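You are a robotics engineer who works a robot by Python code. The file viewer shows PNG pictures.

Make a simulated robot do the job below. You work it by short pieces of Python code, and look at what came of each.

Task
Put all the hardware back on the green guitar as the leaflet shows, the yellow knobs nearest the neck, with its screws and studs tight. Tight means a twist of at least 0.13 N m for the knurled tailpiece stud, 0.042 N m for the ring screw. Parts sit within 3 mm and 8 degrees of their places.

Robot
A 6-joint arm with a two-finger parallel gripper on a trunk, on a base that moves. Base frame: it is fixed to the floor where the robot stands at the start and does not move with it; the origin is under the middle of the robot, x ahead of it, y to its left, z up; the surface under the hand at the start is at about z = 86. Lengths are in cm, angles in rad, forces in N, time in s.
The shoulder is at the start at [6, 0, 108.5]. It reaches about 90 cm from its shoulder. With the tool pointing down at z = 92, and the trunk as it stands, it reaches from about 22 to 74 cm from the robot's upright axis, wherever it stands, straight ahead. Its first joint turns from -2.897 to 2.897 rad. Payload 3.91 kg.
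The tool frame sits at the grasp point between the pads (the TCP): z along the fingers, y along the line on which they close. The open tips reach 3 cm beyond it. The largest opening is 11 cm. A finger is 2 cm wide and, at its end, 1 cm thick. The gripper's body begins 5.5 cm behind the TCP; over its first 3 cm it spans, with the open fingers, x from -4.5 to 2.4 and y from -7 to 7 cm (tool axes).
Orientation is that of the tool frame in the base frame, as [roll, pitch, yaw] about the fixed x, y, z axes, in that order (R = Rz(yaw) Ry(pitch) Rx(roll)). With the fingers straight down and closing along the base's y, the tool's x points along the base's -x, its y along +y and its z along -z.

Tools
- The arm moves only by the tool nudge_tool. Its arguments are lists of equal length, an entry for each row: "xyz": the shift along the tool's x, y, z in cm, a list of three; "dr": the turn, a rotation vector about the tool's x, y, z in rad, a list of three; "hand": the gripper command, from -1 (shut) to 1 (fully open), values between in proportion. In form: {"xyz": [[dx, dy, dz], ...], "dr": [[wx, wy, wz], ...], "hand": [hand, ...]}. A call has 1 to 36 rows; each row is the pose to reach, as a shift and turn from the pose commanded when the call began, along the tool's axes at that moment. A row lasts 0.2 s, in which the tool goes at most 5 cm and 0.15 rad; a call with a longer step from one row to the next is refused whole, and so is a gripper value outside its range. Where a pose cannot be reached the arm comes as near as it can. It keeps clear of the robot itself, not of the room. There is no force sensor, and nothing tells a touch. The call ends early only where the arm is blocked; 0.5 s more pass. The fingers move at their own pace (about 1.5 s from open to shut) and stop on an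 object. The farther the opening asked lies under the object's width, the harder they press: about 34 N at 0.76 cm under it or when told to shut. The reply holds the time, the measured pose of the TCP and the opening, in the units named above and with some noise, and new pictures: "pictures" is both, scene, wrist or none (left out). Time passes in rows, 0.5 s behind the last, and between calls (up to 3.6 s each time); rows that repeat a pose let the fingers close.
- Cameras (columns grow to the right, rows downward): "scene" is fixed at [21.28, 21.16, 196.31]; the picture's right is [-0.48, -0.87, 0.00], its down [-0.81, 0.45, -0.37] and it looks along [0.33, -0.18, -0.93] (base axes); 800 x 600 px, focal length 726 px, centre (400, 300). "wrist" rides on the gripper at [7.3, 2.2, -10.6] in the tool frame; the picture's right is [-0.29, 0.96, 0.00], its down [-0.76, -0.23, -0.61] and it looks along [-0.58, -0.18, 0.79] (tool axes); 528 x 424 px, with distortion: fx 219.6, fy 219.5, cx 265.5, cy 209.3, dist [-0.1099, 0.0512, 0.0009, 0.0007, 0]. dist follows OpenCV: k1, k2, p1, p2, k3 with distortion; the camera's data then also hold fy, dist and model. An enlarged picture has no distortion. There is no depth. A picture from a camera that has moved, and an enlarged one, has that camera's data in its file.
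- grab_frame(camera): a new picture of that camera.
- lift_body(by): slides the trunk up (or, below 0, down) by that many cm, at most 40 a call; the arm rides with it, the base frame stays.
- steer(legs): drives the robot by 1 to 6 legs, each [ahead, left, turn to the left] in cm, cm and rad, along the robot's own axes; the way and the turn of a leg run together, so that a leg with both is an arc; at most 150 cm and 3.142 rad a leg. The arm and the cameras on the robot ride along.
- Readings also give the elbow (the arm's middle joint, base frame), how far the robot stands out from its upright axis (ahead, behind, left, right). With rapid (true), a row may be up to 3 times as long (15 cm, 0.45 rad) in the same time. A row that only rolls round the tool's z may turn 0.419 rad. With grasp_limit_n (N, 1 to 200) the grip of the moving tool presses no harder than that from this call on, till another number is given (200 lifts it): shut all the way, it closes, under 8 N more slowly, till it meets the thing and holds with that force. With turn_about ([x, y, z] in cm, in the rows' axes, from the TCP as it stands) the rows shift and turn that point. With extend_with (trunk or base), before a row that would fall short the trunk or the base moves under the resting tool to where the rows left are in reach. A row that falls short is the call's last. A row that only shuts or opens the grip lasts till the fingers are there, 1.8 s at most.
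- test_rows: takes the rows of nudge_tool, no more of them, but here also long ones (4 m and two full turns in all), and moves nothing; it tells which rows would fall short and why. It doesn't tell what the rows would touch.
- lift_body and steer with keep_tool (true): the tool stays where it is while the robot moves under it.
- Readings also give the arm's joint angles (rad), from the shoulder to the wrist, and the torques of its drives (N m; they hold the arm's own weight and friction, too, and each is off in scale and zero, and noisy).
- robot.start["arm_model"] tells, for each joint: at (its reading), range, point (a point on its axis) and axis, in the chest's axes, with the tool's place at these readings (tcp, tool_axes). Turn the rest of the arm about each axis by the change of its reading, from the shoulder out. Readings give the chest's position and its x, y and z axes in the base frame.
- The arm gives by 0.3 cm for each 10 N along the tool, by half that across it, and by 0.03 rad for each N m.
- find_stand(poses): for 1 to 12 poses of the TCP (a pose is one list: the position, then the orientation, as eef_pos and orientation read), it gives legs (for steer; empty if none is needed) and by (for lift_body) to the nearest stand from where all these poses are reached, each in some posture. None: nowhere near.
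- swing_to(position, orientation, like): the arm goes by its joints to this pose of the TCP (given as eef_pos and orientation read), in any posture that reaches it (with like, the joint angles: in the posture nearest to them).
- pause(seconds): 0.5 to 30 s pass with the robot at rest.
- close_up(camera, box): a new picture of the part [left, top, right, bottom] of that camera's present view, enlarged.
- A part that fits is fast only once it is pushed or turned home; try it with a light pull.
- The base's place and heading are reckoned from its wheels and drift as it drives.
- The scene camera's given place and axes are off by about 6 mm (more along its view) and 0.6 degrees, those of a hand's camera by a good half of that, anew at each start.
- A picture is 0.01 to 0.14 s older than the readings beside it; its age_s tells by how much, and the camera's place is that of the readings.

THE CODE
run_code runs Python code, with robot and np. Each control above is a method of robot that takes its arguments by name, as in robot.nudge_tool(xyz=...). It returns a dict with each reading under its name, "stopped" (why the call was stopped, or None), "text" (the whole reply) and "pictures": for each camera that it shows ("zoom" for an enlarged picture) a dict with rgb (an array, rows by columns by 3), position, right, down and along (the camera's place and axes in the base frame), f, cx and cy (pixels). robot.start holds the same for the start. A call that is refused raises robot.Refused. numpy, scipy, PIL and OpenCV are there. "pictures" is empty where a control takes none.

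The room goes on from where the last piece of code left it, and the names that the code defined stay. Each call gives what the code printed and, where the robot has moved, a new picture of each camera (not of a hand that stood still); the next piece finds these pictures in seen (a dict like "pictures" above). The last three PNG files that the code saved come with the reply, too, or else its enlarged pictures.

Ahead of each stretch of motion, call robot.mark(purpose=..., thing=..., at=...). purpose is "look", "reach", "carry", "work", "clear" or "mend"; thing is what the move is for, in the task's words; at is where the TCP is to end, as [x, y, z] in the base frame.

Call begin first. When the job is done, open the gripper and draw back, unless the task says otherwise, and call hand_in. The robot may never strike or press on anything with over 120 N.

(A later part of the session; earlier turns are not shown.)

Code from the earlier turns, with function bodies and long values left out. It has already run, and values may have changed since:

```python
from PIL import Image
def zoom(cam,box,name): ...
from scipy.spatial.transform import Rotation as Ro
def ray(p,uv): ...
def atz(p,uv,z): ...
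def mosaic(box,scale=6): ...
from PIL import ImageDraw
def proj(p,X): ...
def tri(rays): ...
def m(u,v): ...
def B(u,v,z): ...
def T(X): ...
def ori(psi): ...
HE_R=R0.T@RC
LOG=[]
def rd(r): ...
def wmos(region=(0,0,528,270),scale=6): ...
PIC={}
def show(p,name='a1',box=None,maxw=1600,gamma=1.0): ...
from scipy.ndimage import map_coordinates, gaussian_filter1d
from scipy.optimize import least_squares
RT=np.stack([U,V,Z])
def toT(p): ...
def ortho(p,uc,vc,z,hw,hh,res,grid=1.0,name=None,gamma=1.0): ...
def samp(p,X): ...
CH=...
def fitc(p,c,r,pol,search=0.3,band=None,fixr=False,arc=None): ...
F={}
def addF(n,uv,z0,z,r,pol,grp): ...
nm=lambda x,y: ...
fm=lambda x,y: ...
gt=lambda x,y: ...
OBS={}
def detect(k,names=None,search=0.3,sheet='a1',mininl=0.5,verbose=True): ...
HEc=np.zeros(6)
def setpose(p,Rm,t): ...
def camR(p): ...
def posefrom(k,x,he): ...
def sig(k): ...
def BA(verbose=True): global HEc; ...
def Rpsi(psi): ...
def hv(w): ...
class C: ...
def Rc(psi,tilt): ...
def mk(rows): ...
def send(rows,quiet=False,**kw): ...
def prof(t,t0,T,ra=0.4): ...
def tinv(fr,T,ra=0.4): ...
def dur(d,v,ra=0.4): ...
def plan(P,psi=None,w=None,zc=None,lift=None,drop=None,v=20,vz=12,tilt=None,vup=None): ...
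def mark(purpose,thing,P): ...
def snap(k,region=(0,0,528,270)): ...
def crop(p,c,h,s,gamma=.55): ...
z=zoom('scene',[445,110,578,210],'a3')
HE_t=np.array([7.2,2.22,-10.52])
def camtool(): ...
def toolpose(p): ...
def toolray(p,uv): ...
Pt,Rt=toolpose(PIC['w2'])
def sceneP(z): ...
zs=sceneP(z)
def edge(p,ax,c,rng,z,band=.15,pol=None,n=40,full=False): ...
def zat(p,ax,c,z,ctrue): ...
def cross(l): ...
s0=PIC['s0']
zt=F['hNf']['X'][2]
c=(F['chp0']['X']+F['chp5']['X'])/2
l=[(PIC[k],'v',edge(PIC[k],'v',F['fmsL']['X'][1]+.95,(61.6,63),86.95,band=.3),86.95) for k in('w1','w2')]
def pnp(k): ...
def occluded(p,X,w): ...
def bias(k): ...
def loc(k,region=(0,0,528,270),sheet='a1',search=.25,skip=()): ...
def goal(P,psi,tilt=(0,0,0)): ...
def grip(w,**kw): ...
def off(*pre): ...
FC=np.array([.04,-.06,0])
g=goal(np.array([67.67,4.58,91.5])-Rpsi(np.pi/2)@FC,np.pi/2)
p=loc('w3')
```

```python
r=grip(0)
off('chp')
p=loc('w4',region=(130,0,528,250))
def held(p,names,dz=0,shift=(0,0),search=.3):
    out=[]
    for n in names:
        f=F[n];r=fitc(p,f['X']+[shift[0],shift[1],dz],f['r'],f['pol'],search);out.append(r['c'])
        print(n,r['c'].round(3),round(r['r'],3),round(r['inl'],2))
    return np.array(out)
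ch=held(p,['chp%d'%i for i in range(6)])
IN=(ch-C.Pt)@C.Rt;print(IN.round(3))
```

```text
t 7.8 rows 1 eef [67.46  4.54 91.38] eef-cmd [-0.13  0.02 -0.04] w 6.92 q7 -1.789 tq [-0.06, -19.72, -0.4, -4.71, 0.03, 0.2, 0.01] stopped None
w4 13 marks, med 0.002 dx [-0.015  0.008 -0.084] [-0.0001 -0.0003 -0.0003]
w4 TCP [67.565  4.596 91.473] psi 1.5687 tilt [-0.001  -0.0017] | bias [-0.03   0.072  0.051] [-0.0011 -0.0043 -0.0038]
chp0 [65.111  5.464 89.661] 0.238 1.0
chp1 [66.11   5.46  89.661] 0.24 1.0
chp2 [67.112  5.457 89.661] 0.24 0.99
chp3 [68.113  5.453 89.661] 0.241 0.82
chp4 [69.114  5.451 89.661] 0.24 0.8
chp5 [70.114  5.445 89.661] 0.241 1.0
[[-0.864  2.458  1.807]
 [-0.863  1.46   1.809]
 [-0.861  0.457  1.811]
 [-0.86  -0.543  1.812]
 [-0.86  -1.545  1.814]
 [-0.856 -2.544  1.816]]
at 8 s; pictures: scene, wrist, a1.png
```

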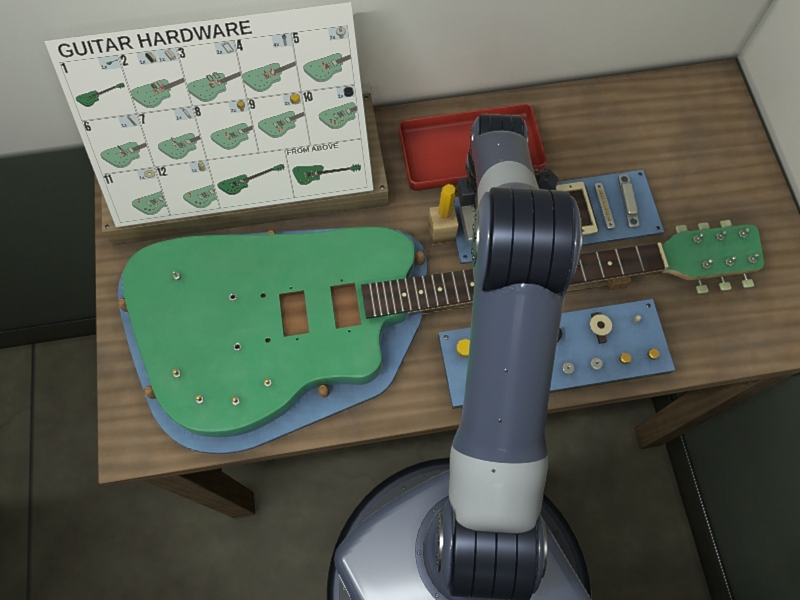

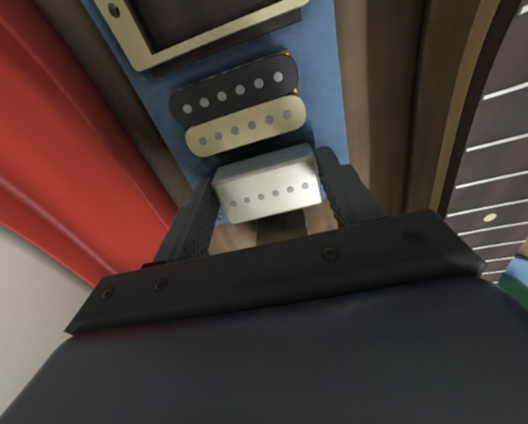

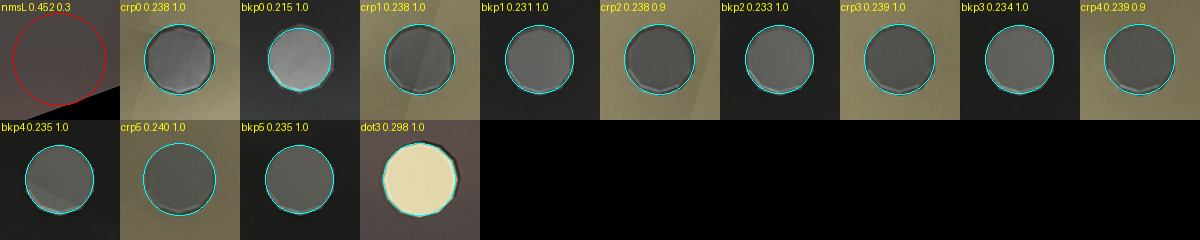

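```python
def path(segs,turn=None,tilt=None,hand=None):
    # segs: (P, speed, blend cm). turn: (psi, first seg, last seg). hand: list of (seg, fraction, w)
    t0=0;S=[];Pp=C.P.copy()
    for P,v,b in segs:
        P=np.array(P,float);d=P-Pp;L=np.linalg.norm(d);T_=max(dur(L,v),0.2);S.append([t0,T_,d,b,L]);Pp=P
        t0+=tinv(max(0,1-b/L),T_) if b>0 and L>0 else T_
    def retime():
        t=0
        for s in S:
            s[0]=t;t+=tinv(max(0,1-s[3]/s[4]),s[1]) if s[3]>0 and s[4]>0 else s[1]
    psi,i0,i1=turn if turn else (C.psi,0,len(S)-1)
    need=dur(psi-C.psi,.72)
    for it in range(30):
        have=S[i1][0]+S[i1][1]-S[i0][0]
        if have>=need-1e-3: break
        for s in S[i0:i1+1]: s[1]*=need/have
        retime()
    Tt=max(s[0]+s[1] for s in S);n=int(np.ceil(Tt/.2-1e-6));rows=[];tilt=C.tilt if tilt is None else np.array(tilt)
    for k in range(1,n+1):
        t=k*Tt/n;Q=C.P+sum(s[2]*prof(t,s[0],s[1]) for s in S);a=prof(t,S[i0][0],S[i1][0]+S[i1][1]-S[i0][0]);w=C.w
        for i,fr,ww in (hand or []):
            if t>=S[i][0]+fr*S[i][1]-1e-6: w=ww
        rows.append((Q,C.psi+a*(psi-C.psi),C.tilt+a*(tilt-C.tilt),w))
    return rows
def cav(n): return (F['h%sf'%n]['X']+F['h%sn'%n]['X'])/2
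INc=IN.mean(0);psi=np.pi/2
seat=cav('N')+[0,0,-1.4+2.72]-Rpsi(psi)@INc
g=goal(seat+[0,0,1.75],psi);P=g['P']
rows=path([([C.P[0],C.P[1]-.3,100],12,3.5),([P[0],C.P[1]-.3,100],18,3),([P[0],P[1],100],18,1.5),(P,8,0)])
print(np.array([r[0] for r in rows]).round(1))
mark('carry','chrome pickup',P)
r=send(rows)
p=loc('w5');show(p,'a2')
```

```text
[[ 67.6   4.5  92. ]
 [ 67.6   4.4  93.6]
 [ 67.6   4.4  95.9]
 [ 67.2   4.3  98.1]
 [ 65.2   4.2  99.6]
 [ 61.8   4.2 100. ]
 [ 58.4   4.2 100. ]
 [ 56.    4.9 100. ]
 [ 55.1   7.2 100. ]
 [ 55.1  10.6 100. ]
 [ 55.1  14.1 100. ]
 [ 55.1  17.5 100. ]
 [ 55.1  20.9 100. ]
 [ 55.1  24.4 100. ]
 [ 55.1  26.9 100. ]
 [ 55.1  27.8  99.4]
 [ 55.1  27.8  98.1]
 [ 55.1  27.8  97. ]
 [ 55.1  27.8  96.7]]
t 12.0 rows 19 eef [54.98 27.92 96.74] eef-cmd [-0.17  0.09  0.09] w 6.92 q7 -1.267 tq [0.09, -15.1, -0.36, -5.61, -0.01, 0.11, 0.03] stopped None
w5 1 marks, med 0.001 dx [-0.043  0.088 -0.016] [0.0005 0.0002 0.    ]
w5 TCP [55.095 28.084 96.646] psi 1.5686 tilt [-0.0023  0.0008] | bias [-0.053  0.249 -0.008] [-0.0024 -0.0018 -0.0039]
at 12 s; pictures: scene, wrist, a1.png, a2.png
```

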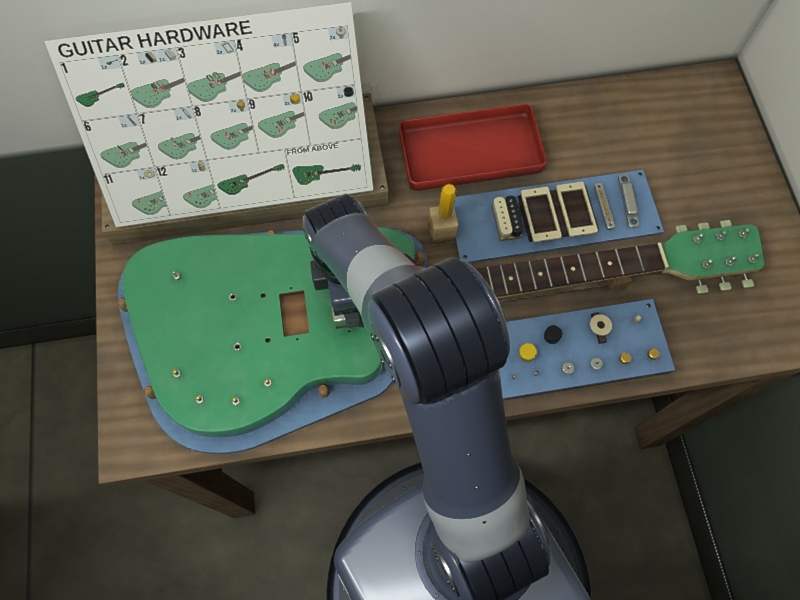

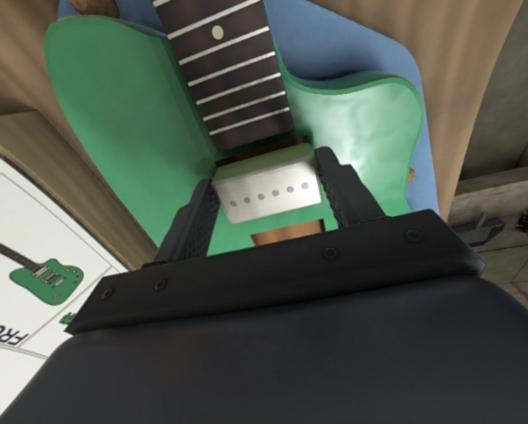

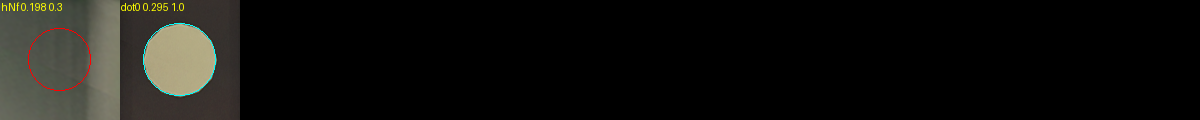

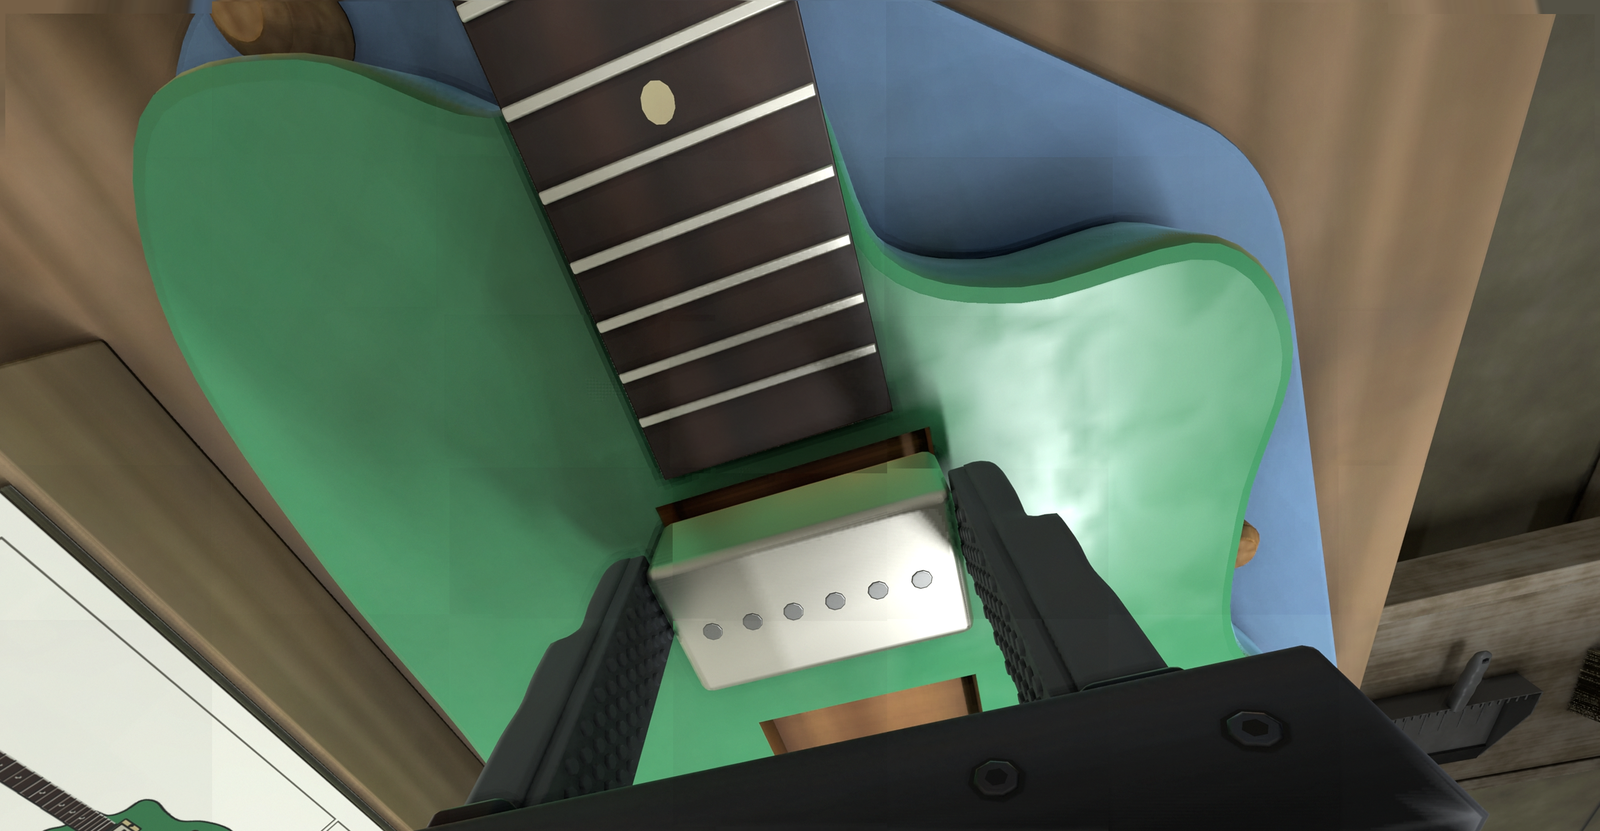

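```python
def fitcorner(p,f,search=.25):
    c=f['X'].copy();su,sv=f['sg'];w=CH[f['pol']];L=f.get('L',.45)
    for band,a in((max(search,.06),.12),(.08,.06),(.05,.05)):
        c[0]=edge(p,'u',c[0],(c[1]+sv*a,c[1]+sv*L),c[2],band,w*su)
        c[1]=edge(p,'v',c[1],(c[0]+su*a,c[0]+su*L),c[2],band,w*sv)
    ts=np.linspace(.06,L,12);con=[]
    for ax in(0,1):
        X=np.tile(c,(2,12,1));X[:,:,1-ax]+=(sv,su)[ax]*ts;X[0,:,ax]+=(su,sv)[ax]*.035;X[1,:,ax]-=(su,sv)[ax]*.035
        s=samp(p,X)@w;con.append(s[0]-s[1])
    con=np.array(con);md=np.median(con,axis=1)
    return dict(c=c,r=f['r'],inl=float(min((con[i]>max(4,.4*md[i])).mean() for i in(0,1))-.3),con=float(md.min()))
_fitc=fitc
def fitF(p,f,search): return fitcorner(p,f,search) if 'sg' in f else fitc(p,f['X'],f['r'],f['pol'],search,arc=f.get('arc'))
def detect(k,names=None,search=0.3,sheet='a1',mininl=0.5,verbose=True):
    p=PIC[k];H,W=p['rgb'].shape[:2];tiles=[];OBS.setdefault(k,{})
    for n,f in F.items():
        if (names is None and not f['on']) or (names is not None and n not in names): continue
        if (f['X']-p['position'])@p['along']<3: continue
        q=proj(p,f['X'])
        if not(25<q[0]<W-25 and 35<q[1]<H-25): continue
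        r=fitF(p,f,search)
        OBS[k].pop(n,None)
        if r is None: continue
        good=r['inl']>=mininl and r['con']>6 and abs(r['r']-f['r'])<0.025+0.03*f['r']
        if good: OBS[k][n]=dict(q=proj(p,r['c']),r=r['r'],inl=r['inl'])
        if good or verbose:
            hw=f['r']*1.3+.1;im=Image.fromarray(ortho(p,*r['c'],hw,hw,hw/60,grid=0,gamma=.7));d=ImageDraw.Draw(im);rr=r['r']/hw*60;col=(0,255,255) if good else (255,0,0)
            if 'sg' in f: d.line([59.5,0,59.5,120],fill=col);d.line([0,59.5,120,59.5],fill=col)
            else: d.ellipse([59.5-rr,59.5-rr,59.5+rr,59.5+rr],outline=col)
            d.text((1,1),'%s %.3f %.1f'%(n,r['r'],r['inl']),fill=(255,255,0));tiles.append(im)
    if sheet and tiles:
        nc=10;S=Image.new('RGB',(120*nc,120*((len(tiles)+nc-1)//nc)))
        for i,t in enumerate(tiles): S.paste(t,(120*(i%nc),120*(i//nc)))
        S.save(sheet+'.png')
    return len(OBS[k])
new=[]
for nme in 'NB':
    for su,a in((1,'n'),(-1,'f')):
        for sv,b in((1,'r'),(-1,'l')):
            n='c'+nme+a+b;F[n]=dict(X=cav(nme)+[-su*3.58,-sv*1.975,0],r=.3,pol='ng',grp='top',on=True,sg=(su,sv),L=.35);new.append(n)
zf=F['dot0']['X'][2]
F['fbf']=dict(X=np.array([55.16+2.8,26.0,zf]),r=.3,pol='ng',grp='dot',on=True,sg=(-1,-1));new.append('fbf')
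detect('s0',new,sheet='a1')
for n in new: F[n]['X']=atz(s0,OBS['s0'][n]['q'],F[n]['X'][2]);print(n,F[n]['X'].round(3))
detect('w5',['cNnr','cNfr','cBnr','cBfr','fbf'],sheet='a2',search=.2)
detect('w1',['cNnl','cNfl','cNfr','cNnr','cBfr'],sheet='a3',search=.15)
print(pnp('w5'));bias('w5')
def inhand(p,X,r,pol,search=.15):
    Pt,Rt=toolpose(p);o=[]
    for x in np.atleast_2d(X):
        q=fitc(p,Pt+Rt@x,r,pol,search);o.append(Rt.T@(q['c']-Pt))
    return np.array(o)
print((inhand(PIC['w5'],IN,.24,'d')-IN).round(3))
```

```text
cNnr [51.572 26.791 91.823]
cNnl [51.583 30.737 91.823]
cNfr [58.731 26.79  91.823]
cNfl [58.736 30.733 91.823]
cBnr [51.582 34.809 91.823]
cBnl [51.596 38.748 91.823]
cBfr [58.743 34.815 91.823]
cBfl [58.748 38.748 91.823]
fbf [57.933 25.966 92.549]
(array([-0.06711237,  0.09661822,  0.06066215,  0.00043286, -0.0002744 ,
        0.00062327]), array([0.00363773, 0.00814367, 0.00643576, 0.00891574, 0.00957221,
       0.020664  ]))
w5 TCP [55.072 28.094 96.723] psi 1.5692 tilt [-0.0023  0.0003] | bias [-0.076  0.259  0.069] [-0.0024 -0.0023 -0.0033]
[[-0.003  0.    -0.   ]
 [-0.003 -0.    -0.   ]
 [-0.004  0.003 -0.   ]
 [-0.003  0.002  0.   ]
 [-0.001  0.002  0.   ]
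 [ 0.     0.001  0.   ]]
at 12 s; pictures: a1.png, a2.png, a3.png
```

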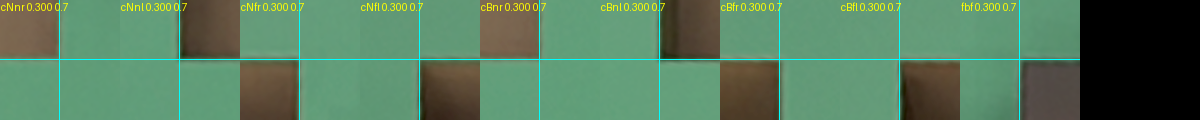

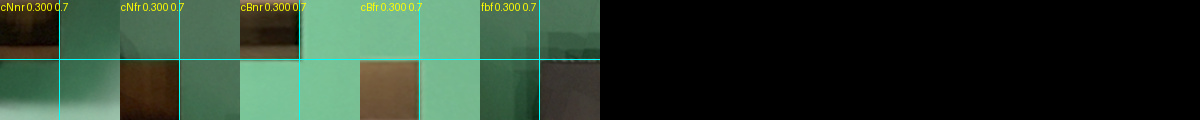

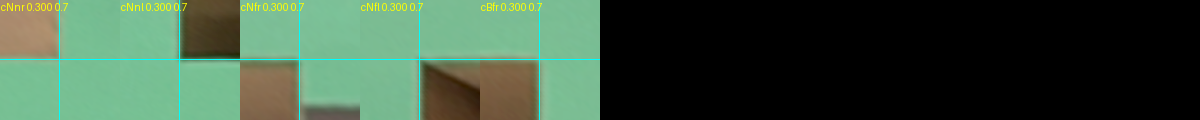

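```python
def aim(target,inh,psi=None):
    # command that brings the in-hand point inh to target, from the last measured pose
    P=C.P+np.array(target)-(C.Pt+C.Rt@inh)
    return dict(P=P,psi=C.psi if psi is None else psi-C.rb[2])
tgt=cav('N')+[0,0,2.72]
g=aim(tgt+[0,0,.13],INc,np.pi/2)
r=send(plan(**g,v=2))
p=loc('w6',region=(130,0,400,260))
print('off',(C.Pt+C.Rt@INc-tgt).round(3))
```

```text
t 12.9 rows 3 eef [55.   27.87 96.4 ] eef-cmd [-0.2   0.22 -0.02] w 6.92 q7 -1.272 tq [0.16, -15.16, -0.32, -5.68, -0.03, -0.04, -0.02] stopped None
w6 4 marks, med 0.004 dx [ 0.054 -0.04   0.01 ] [-0.0005 -0.0004  0.0011]
w6 TCP [55.147 27.945 96.482] psi 1.5699 tilt [-0.0007  0.0013] | bias [-0.046  0.291  0.065] [-0.0008 -0.0013 -0.0042]
off [0.028 0.036 0.127]
at 13 s; pictures: scene, wrist, a1.png
```

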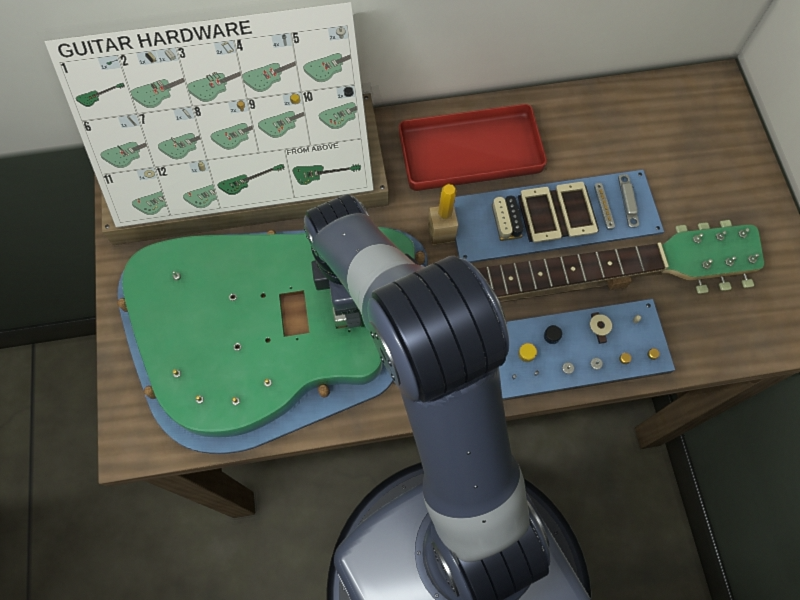

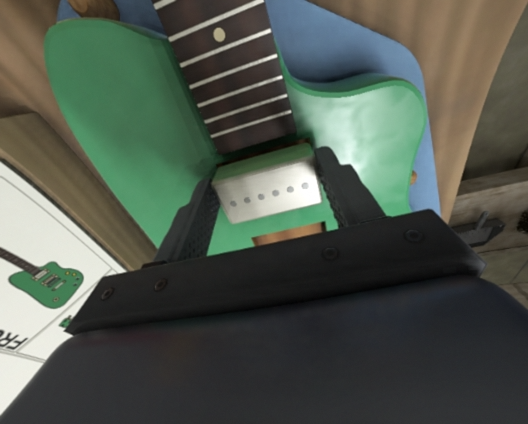

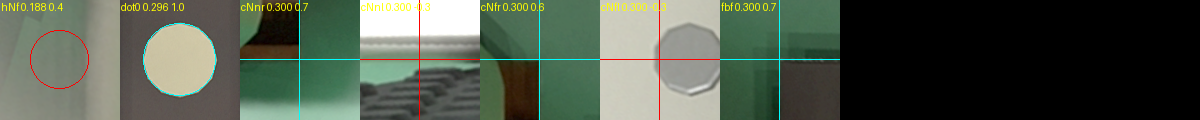

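```python
g=aim(tgt+[0,0,-1.4-.12],INc,np.pi/2)
r=send(plan(**g,v=2.5))
p=loc('w7',region=(130,0,400,260))
I2=inhand(p,IN,.24,'d');print((I2-IN).round(3).mean(0))
print('off',(C.Pt+C.Rt@INc-tgt).round(3))
```

```text
t 14.3 rows 6 eef [55.   27.81 94.87] eef-cmd [-0.17  0.19  0.1 ] w 6.92 q7 -1.283 tq [-0.09, -15.04, -0.42, -4.26, -0.32, 0.32, 0.04] stopped None
w7 2 marks, med 0.006 dx [0.094 0.034 0.03 ] [ 0.     -0.0004  0.001 ]
w7 TCP [55.149 27.848 94.949] psi 1.5760 tilt [ 0.0009 -0.0016] | bias [-0.016  0.23   0.18 ] [ 0.0008 -0.0042  0.001 ]
[-0.00083333  0.00133333  0.        ]
off [ 0.029 -0.058 -1.404]
at 14 s; pictures: scene, wrist, a1.png
```

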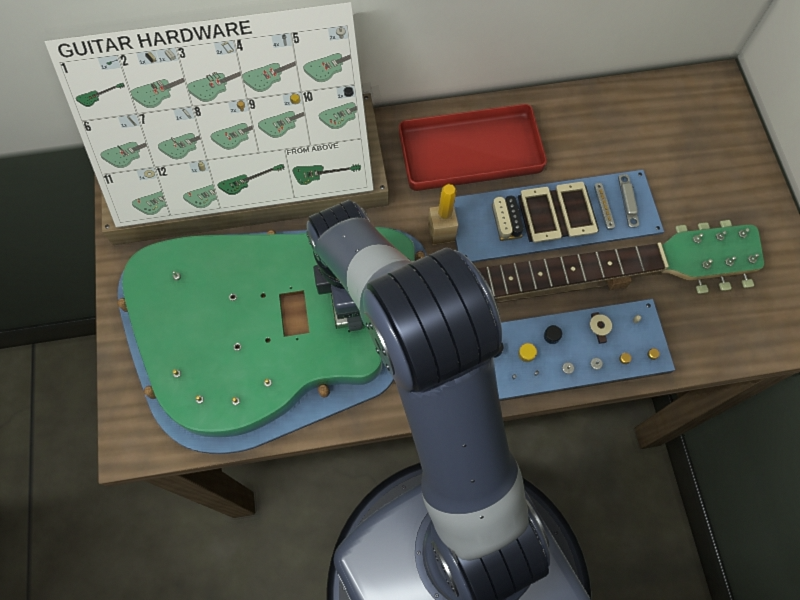

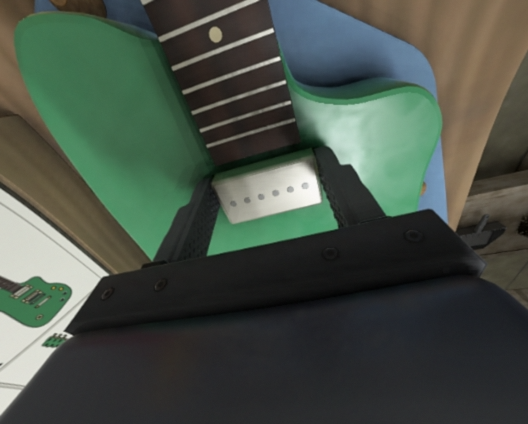

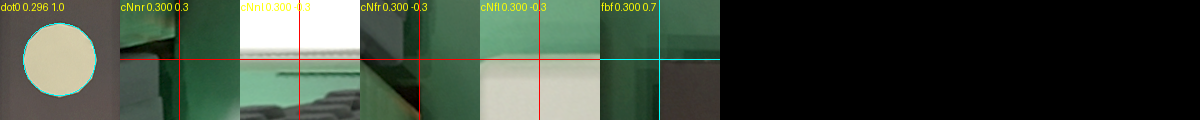

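```python
FC=np.array([.04,-.043,0])
zc=(F['crp0']['X']+F['crp5']['X']+F['bkp0']['X']+F['bkp5']['X'])/4;print(zc)
mark('clear','chrome pickup',C.P+[0,0,4])
r=grip(7.9)
C.bias=np.array([-.03,.08,.07]);C.rb=np.array([0,-.002,0])
g=goal(np.array([zc[0],zc[1],91.52])-Rpsi(0)@FC,0.);P=g['P']
rows=path([([C.P[0],C.P[1],105],14,6.5),([P[0],P[1],105],19,1.5),(P,12,0)],turn=(g['psi'],1,1),tilt=g['tilt'],hand=[(1,.2,5.3)])
print(np.array([list(r[0])+[r[1],r[3]] for r in rows]).round(1))
mark('reach','zebra pickup',P)
r=send(rows)
p=loc('w8');show(p,'a2')
```

```text
[67.6684379  -0.16882152 89.65725593]
t 14.8 rows 1 eef [54.99 27.67 94.85] eef-cmd [-0.17  0.05  0.08] w 7.92 q7 -1.281 tq [0.29, -15.06, -0.29, -5.27, -0.05, 0.11, 0.03] stopped None
[[ 5.520e+01  2.760e+01  9.540e+01  1.600e+00  7.900e+00]
 [ 5.520e+01  2.760e+01  9.740e+01  1.600e+00  7.900e+00]
 [ 5.530e+01  2.740e+01  1.002e+02  1.600e+00  7.900e+00]
 [ 5.590e+01  2.610e+01  1.028e+02  1.500e+00  7.900e+00]
 [ 5.690e+01  2.370e+01  1.046e+02  1.400e+00  7.900e+00]
 [ 5.810e+01  2.120e+01  1.050e+02  1.200e+00  5.300e+00]
 [ 5.920e+01  1.870e+01  1.050e+02  1.100e+00  5.300e+00]
 [ 6.030e+01  1.630e+01  1.050e+02  9.000e-01  5.300e+00]
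 [ 6.140e+01  1.380e+01  1.050e+02  8.000e-01  5.300e+00]
 [ 6.250e+01  1.130e+01  1.050e+02  7.000e-01  5.300e+00]
 [ 6.370e+01  8.800e+00  1.050e+02  5.000e-01  5.300e+00]
 [ 6.480e+01  6.300e+00  1.050e+02  4.000e-01  5.300e+00]
 [ 6.590e+01  3.900e+00  1.050e+02  2.000e-01  5.300e+00]
 [ 6.700e+01  1.500e+00  1.050e+02  1.000e-01  5.300e+00]
 [ 6.760e+01  1.000e-01  1.046e+02  0.000e+00  5.300e+00]
 [ 6.770e+01 -2.000e-01  1.031e+02  0.000e+00  5.300e+00]
 [ 6.770e+01 -2.000e-01  1.007e+02  0.000e+00  5.300e+00]
 [ 6.770e+01 -2.000e-01  9.840e+01  0.000e+00  5.300e+00]
 [ 6.770e+01 -2.000e-01  9.610e+01  0.000e+00  5.300e+00]
 [ 6.770e+01 -2.000e-01  9.370e+01  0.000e+00  5.300e+00]
 [ 6.770e+01 -2.000e-01  9.200e+01  0.000e+00  5.300e+00]
 [ 6.770e+01 -2.000e-01  9.140e+01  0.000e+00  5.300e+00]]
t 19.8 rows 22 eef [67.69 -0.28 91.46] eef-cmd [-0.05 -0.08  0.01] w 5.33 q7 -0.305 tq [0.15, -21.28, -0.59, -5.49, -0.05, 0.0, 0.03] stopped None
w8 17 marks, med 0.003 dx [ 0.316 -0.12   0.039] [-0.0011  0.0003  0.0009]
w8 TCP [67.862 -0.231 91.413] psi 0.0004 tilt [-0.003   0.0004] | bias [ 0.123 -0.025 -0.037] [-0.003  -0.0016  0.0004]
at 20 s; pictures: scene, wrist, a1.png, a2.png
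```

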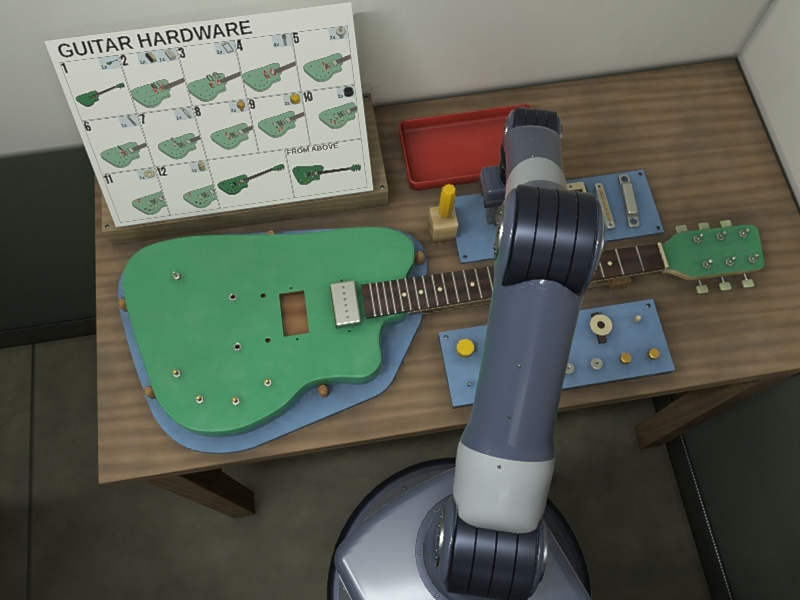

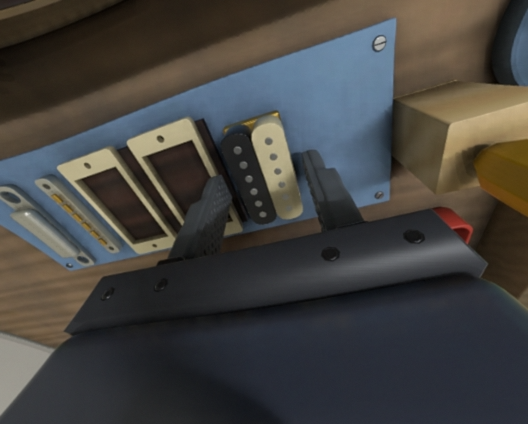

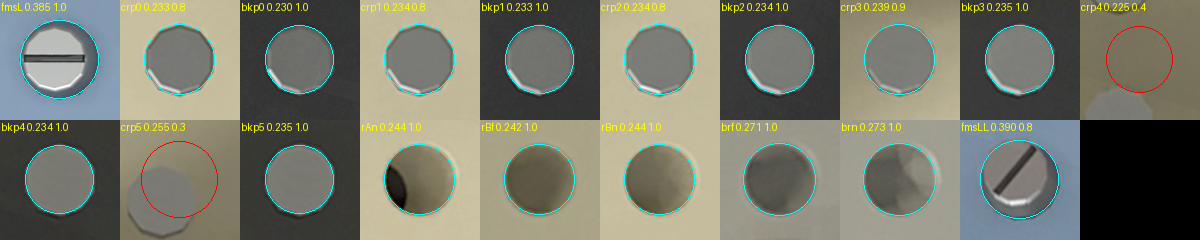

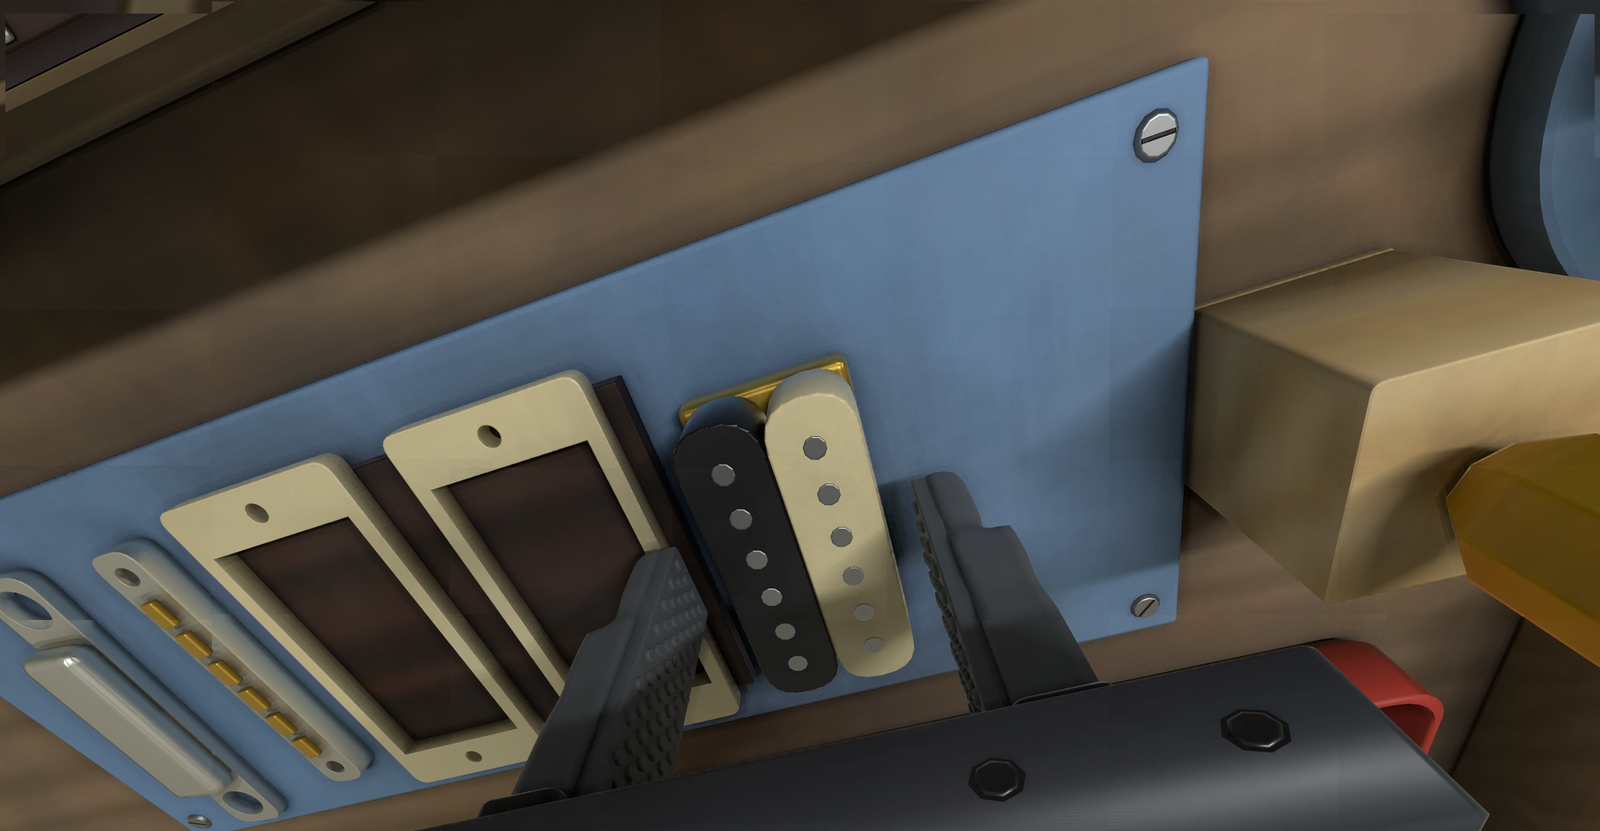

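```python
np.set_printoptions(suppress=True,linewidth=160)
r=grip(0)
off('crp','bkp')
p=loc('w9')
names=['crp%d'%i for i in range(4)]+['bkp%d'%i for i in range(6)]
zb=held(p,names,search=.15)
INz=(zb-C.Pt)@C.Rt
def rigid2(A,Bq):
    a=A.mean(0);b=Bq.mean(0);A0=A[:,:2]-a[:2];B0=Bq[:,:2]-b[:2]
    th=np.arctan2((A0[:,0]*B0[:,1]-A0[:,1]*B0[:,0]).sum(),(A0*B0).sum());Rm=Ro.from_euler('z',th).as_matrix()
    return th,lambda X:(np.asarray(X)-a)@Rm.T+b
th,tf=rigid2(np.array([F[n]['X'] for n in names]),zb)
INc=(tf(zc)-C.Pt)@C.Rt;print('turn',th,'centre in hand',INc)
print('own yaw on the mat',np.arctan2(*(F['bkp5']['X']-F['bkp0']['X'])[[1,0]]))
```

```text
t 20.6 rows 1 eef [67.66 -0.27 91.49] eef-cmd [-0.08 -0.06  0.04] w 3.72 q7 -0.304 tq [0.05, -22.27, -0.33, -5.46, -0.01, 0.08, 0.04] stopped None
w9 7 marks, med 0.008 dx [ 0.31  -0.12   0.007] [-0.0009  0.0004  0.001 ]
w9 TCP [67.818 -0.217 91.401] psi 0.0004 tilt [-0.0027  0.0016] | bias [ 0.079 -0.011 -0.049] [-0.0027 -0.0004  0.0004]
crp0 [65.153  0.692 89.657] 0.234 0.79
crp1 [66.153  0.69  89.657] 0.235 0.8
crp2 [67.156  0.686 89.657] 0.235 0.79
crp3 [68.151  0.687 89.657] 0.242 0.54
bkp0 [65.146 -1.209 89.657] 0.231 1.0
bkp1 [66.148 -1.213 89.657] 0.233 1.0
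bkp2 [67.153 -1.217 89.657] 0.235 1.0
bkp3 [68.157 -1.222 89.657] 0.235 1.0
bkp4 [69.158 -1.228 89.657] 0.236 1.0
bkp5 [70.162 -1.232 89.657] 0.236 1.0
turn -0.0029851950333960858 centre in hand [ 0.16130097 -0.04613985  1.74444165]
own yaw on the mat -0.0011728790626477014
at 21 s; pictures: scene, wrist, a1.png
```

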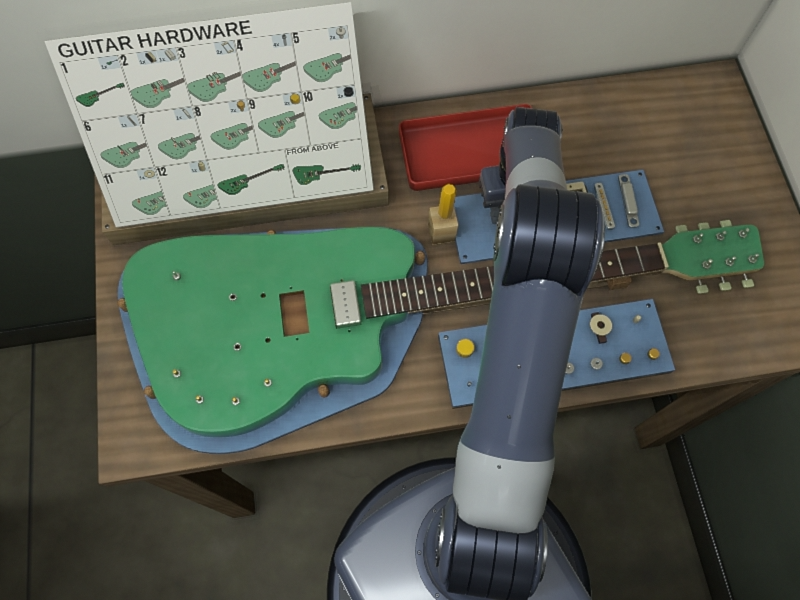

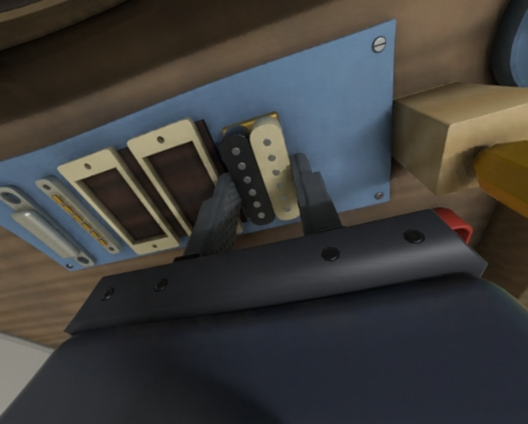

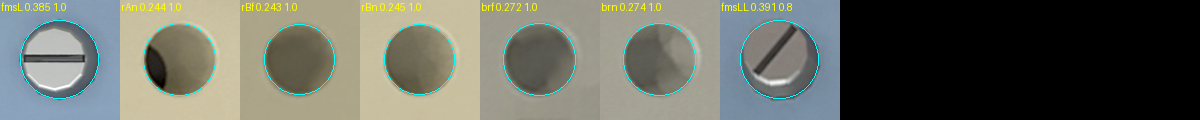

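```python
psi=np.pi+.0046
tgt=cav('B')+[0,0,2.72]
C.bias=np.array([-.1,.15,.05]);C.rb=np.array([0,-.001,-.002])
g=goal(tgt+[0,0,.4]-Rpsi(psi)@INc,psi);P=g['P']
rows=path([([C.P[0],C.P[1],100],12,4),([58.5,5,100],18,2.),([P[0],P[1],100],18,1),(P,7,0)],turn=(g['psi'],1,2),tilt=g['tilt'])
print(np.array([list(r[0])+[r[1],r[3]] for r in rows]).round(1))
# one call: the rotation vector may pass pi only by going the other way round, so split is handled in send
mark('carry','zebra pickup',P)
def send(rows,quiet=False,**kw):
    i=0
    while i<len(rows):
        j=min(len(rows),i+36)
        r=rd(robot.nudge_tool(**mk(rows[i:j]),**kw))
        P,ps,tl,w=rows[j-1];C.P=np.array(P);C.psi=ps;C.tilt=np.array(tl);C.w=w
        LOG[-1]['cmd']=(C.P.copy(),C.psi,C.tilt.copy(),C.w)
        e=RT@np.array(r['eef_pos'])
        if not quiet or r['stopped']: print('t',r['t'],'rows',j-i,'eef',e.round(2),'eef-cmd',(e-C.P).round(2),'w',r['grip_width'],'q7',r['joint angles'][6],'tq',r['joint torques'],'stopped',r['stopped'])
        if r['stopped']: print(r['text']);return r
        i=j
    return r
def mk(rows):
    R=Rc(C.psi,C.tilt);dr=[]
    for P,ps,tl,w in rows:
        a=Ro.from_matrix(R.T@Rc(ps,tl)).as_rotvec();n=np.linalg.norm(a)
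        if abs(ps-C.psi)>2.5 and a[2]*(ps-C.psi)>0: a=a*(n-2*np.pi)/n     # keep the turn's sense past half a turn
        dr.append([float(x) for x in a])
    return dict(xyz=[[float(x) for x in R.T@(P-C.P)] for P,ps,tl,w in rows],dr=dr,hand=[hv(w) for P,ps,tl,w in rows])
print(np.array(mk(rows)['dr'])[-8:].round(3),len(rows))
print(robot.test_rows(**mk(rows))['text'])
```

```text
[[ 67.7  -0.2  92.    0.    0. ]
 [ 67.7  -0.2  93.7   0.    0. ]
 [ 67.7  -0.2  96.    0.    0. ]
 [ 67.4  -0.   98.3   0.    0. ]
 [ 66.3   0.6  99.7   0.1   0. ]
 [ 64.9   1.4 100.    0.3   0. ]
 [ 63.5   2.2 100.    0.4   0. ]
 [ 62.    3.  100.    0.5   0. ]
 [ 60.6   3.8 100.    0.7   0. ]
 [ 59.3   4.8 100.    0.8   0. ]
 [ 58.4   6.3 100.    1.    0. ]
 [ 58.2   8.2 100.    1.1   0. ]
 [ 57.9  10.1 100.    1.2   0. ]
 [ 57.7  12.  100.    1.4   0. ]
 [ 57.5  14.  100.    1.5   0. ]
 [ 57.3  15.9 100.    1.6   0. ]
 [ 57.1  17.8 100.    1.8   0. ]
 [ 56.9  19.7 100.    1.9   0. ]
 [ 56.7  21.6 100.    2.1   0. ]
 [ 56.5  23.5 100.    2.2   0. ]
 [ 56.3  25.4 100.    2.3   0. ]
 [ 56.1  27.3 100.    2.5   0. ]
 [ 55.9  29.2 100.    2.6   0. ]
 [ 55.7  31.1 100.    2.7   0. ]
 [ 55.5  33.  100.    2.9   0. ]
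 [ 55.3  34.9 100.    3.    0. ]
 [ 55.1  36.2  99.9   3.1   0. ]
 [ 55.1  36.6  99.2   3.1   0. ]
 [ 55.1  36.6  98.    3.1   0. ]
 [ 55.1  36.6  97.    3.1   0. ]
 [ 55.1  36.6  96.6   3.1   0. ]]
[[ 0.001 -0.    -2.75 ]
 [ 0.001 -0.    -2.887]
 [ 0.001 -0.    -3.024]
 [ 0.002 -0.    -3.12 ]
 [ 0.002  0.    -3.148]
 [ 0.002  0.    -3.148]
 [ 0.002  0.    -3.148]
 [ 0.002  0.    -3.148]] 31
every row is in reach
at 21 s; pictures: scene, wrist
```

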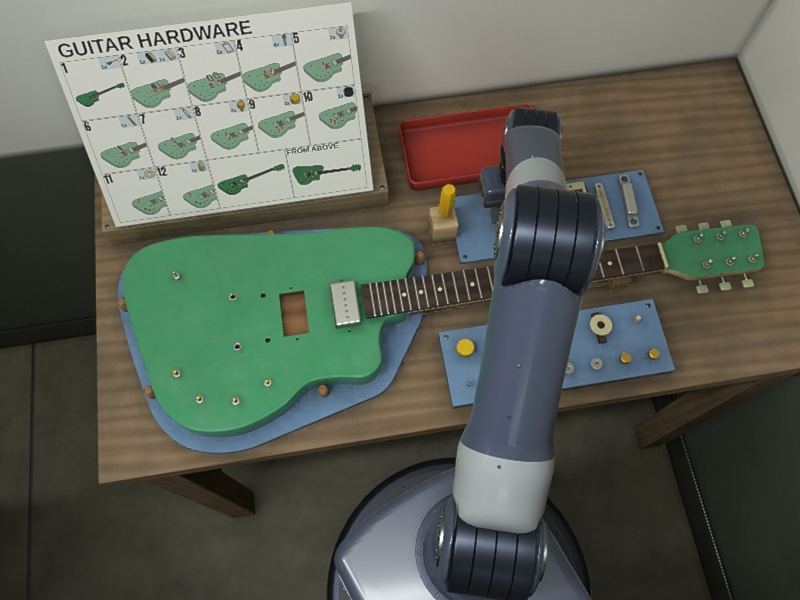

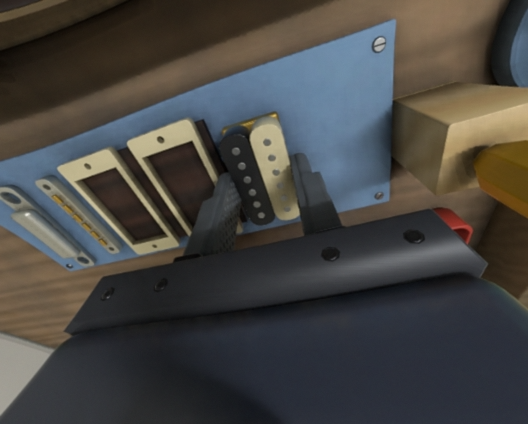

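```python
def scene_snap(k,box):
    q=mosaic(box);setpose(q,camR(PIC['s0']),PIC['s0']['position']);return q
def sshot(c,w=132):
    S=dict(PIC['s0']);S.update(f=726.1,cx=400,cy=300);q=proj(S,c);h=w*3//4
    x=int(np.clip(q[0]-w/2,0,800-w));y=int(np.clip(q[1]-h/2,0,600-h))
    return sceneP(robot.close_up(camera='scene',box=[x,y,x+w,y+h])['pictures']['zoom'])
def addscene(n,X,r,pol,grp,sp=None,search=.25):
    sp=sp or sshot(X);q=fitc(sp,X,r,pol,search)
    F[n]=dict(X=q['c'],r=r,pol=pol,grp=grp,on=True);OBS['s0'][n]=dict(q=proj(PIC['s0'],q['c']),r=q['r'],inl=q['inl'])
    print(n,q['c'].round(3),round(q['r'],3),round(q['inl'],2))
sp=sshot(cav('N'))
for i in range(6): addscene('np%d'%i,cav('N')+[i-2.5,0,1.32],.238,'d','np',sp)
r=send(rows)
p=loc('w10',search=.35);show(p,'a2')
print((inhand(p,INz[4:],.235,'l')-INz[4:]).round(3))
print('off',(C.Pt+C.Rt@INc-tgt).round(3))
```

```text
np0 [52.643 28.699 93.143] 0.24 0.84
np1 [53.64  28.704 93.143] 0.24 0.88
np2 [54.646 28.705 93.143] 0.236 0.77
np3 [55.645 28.709 93.143] 0.239 0.86
np4 [56.644 28.71  93.143] 0.238 0.8
np5 [57.648 28.712 93.143] 0.236 0.78
t 27.1 rows 31 eef [54.89 36.51 96.61] eef-cmd [-0.21 -0.07 -0.03] w 3.72 q7 -2.665 tq [-0.04, -17.29, -0.47, -6.06, -0.11, -0.06, 0.06] stopped None
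drop ['hNn']
w10 13 marks, med 0.021 dx [ 0.037 -0.145  0.083] [-0.0031  0.0009 -0.0017]
w10 TCP [55.042 36.613 96.848] psi 3.1443 tilt [0.0015 0.0058] | bias [-0.062  0.032  0.211] [ 0.0015  0.0048 -0.0039]
[[ 0.004  0.011  0.   ]
 [ 0.006  0.005  0.   ]
 [ 0.013 -0.001  0.   ]
 [ 0.005  0.001  0.   ]
 [ 0.008  0.001  0.   ]
 [ 0.009  0.001  0.   ]]
off [ 0.028 -0.116  0.56 ]
at 27 s; pictures: scene, wrist, a1.png, a2.png
```

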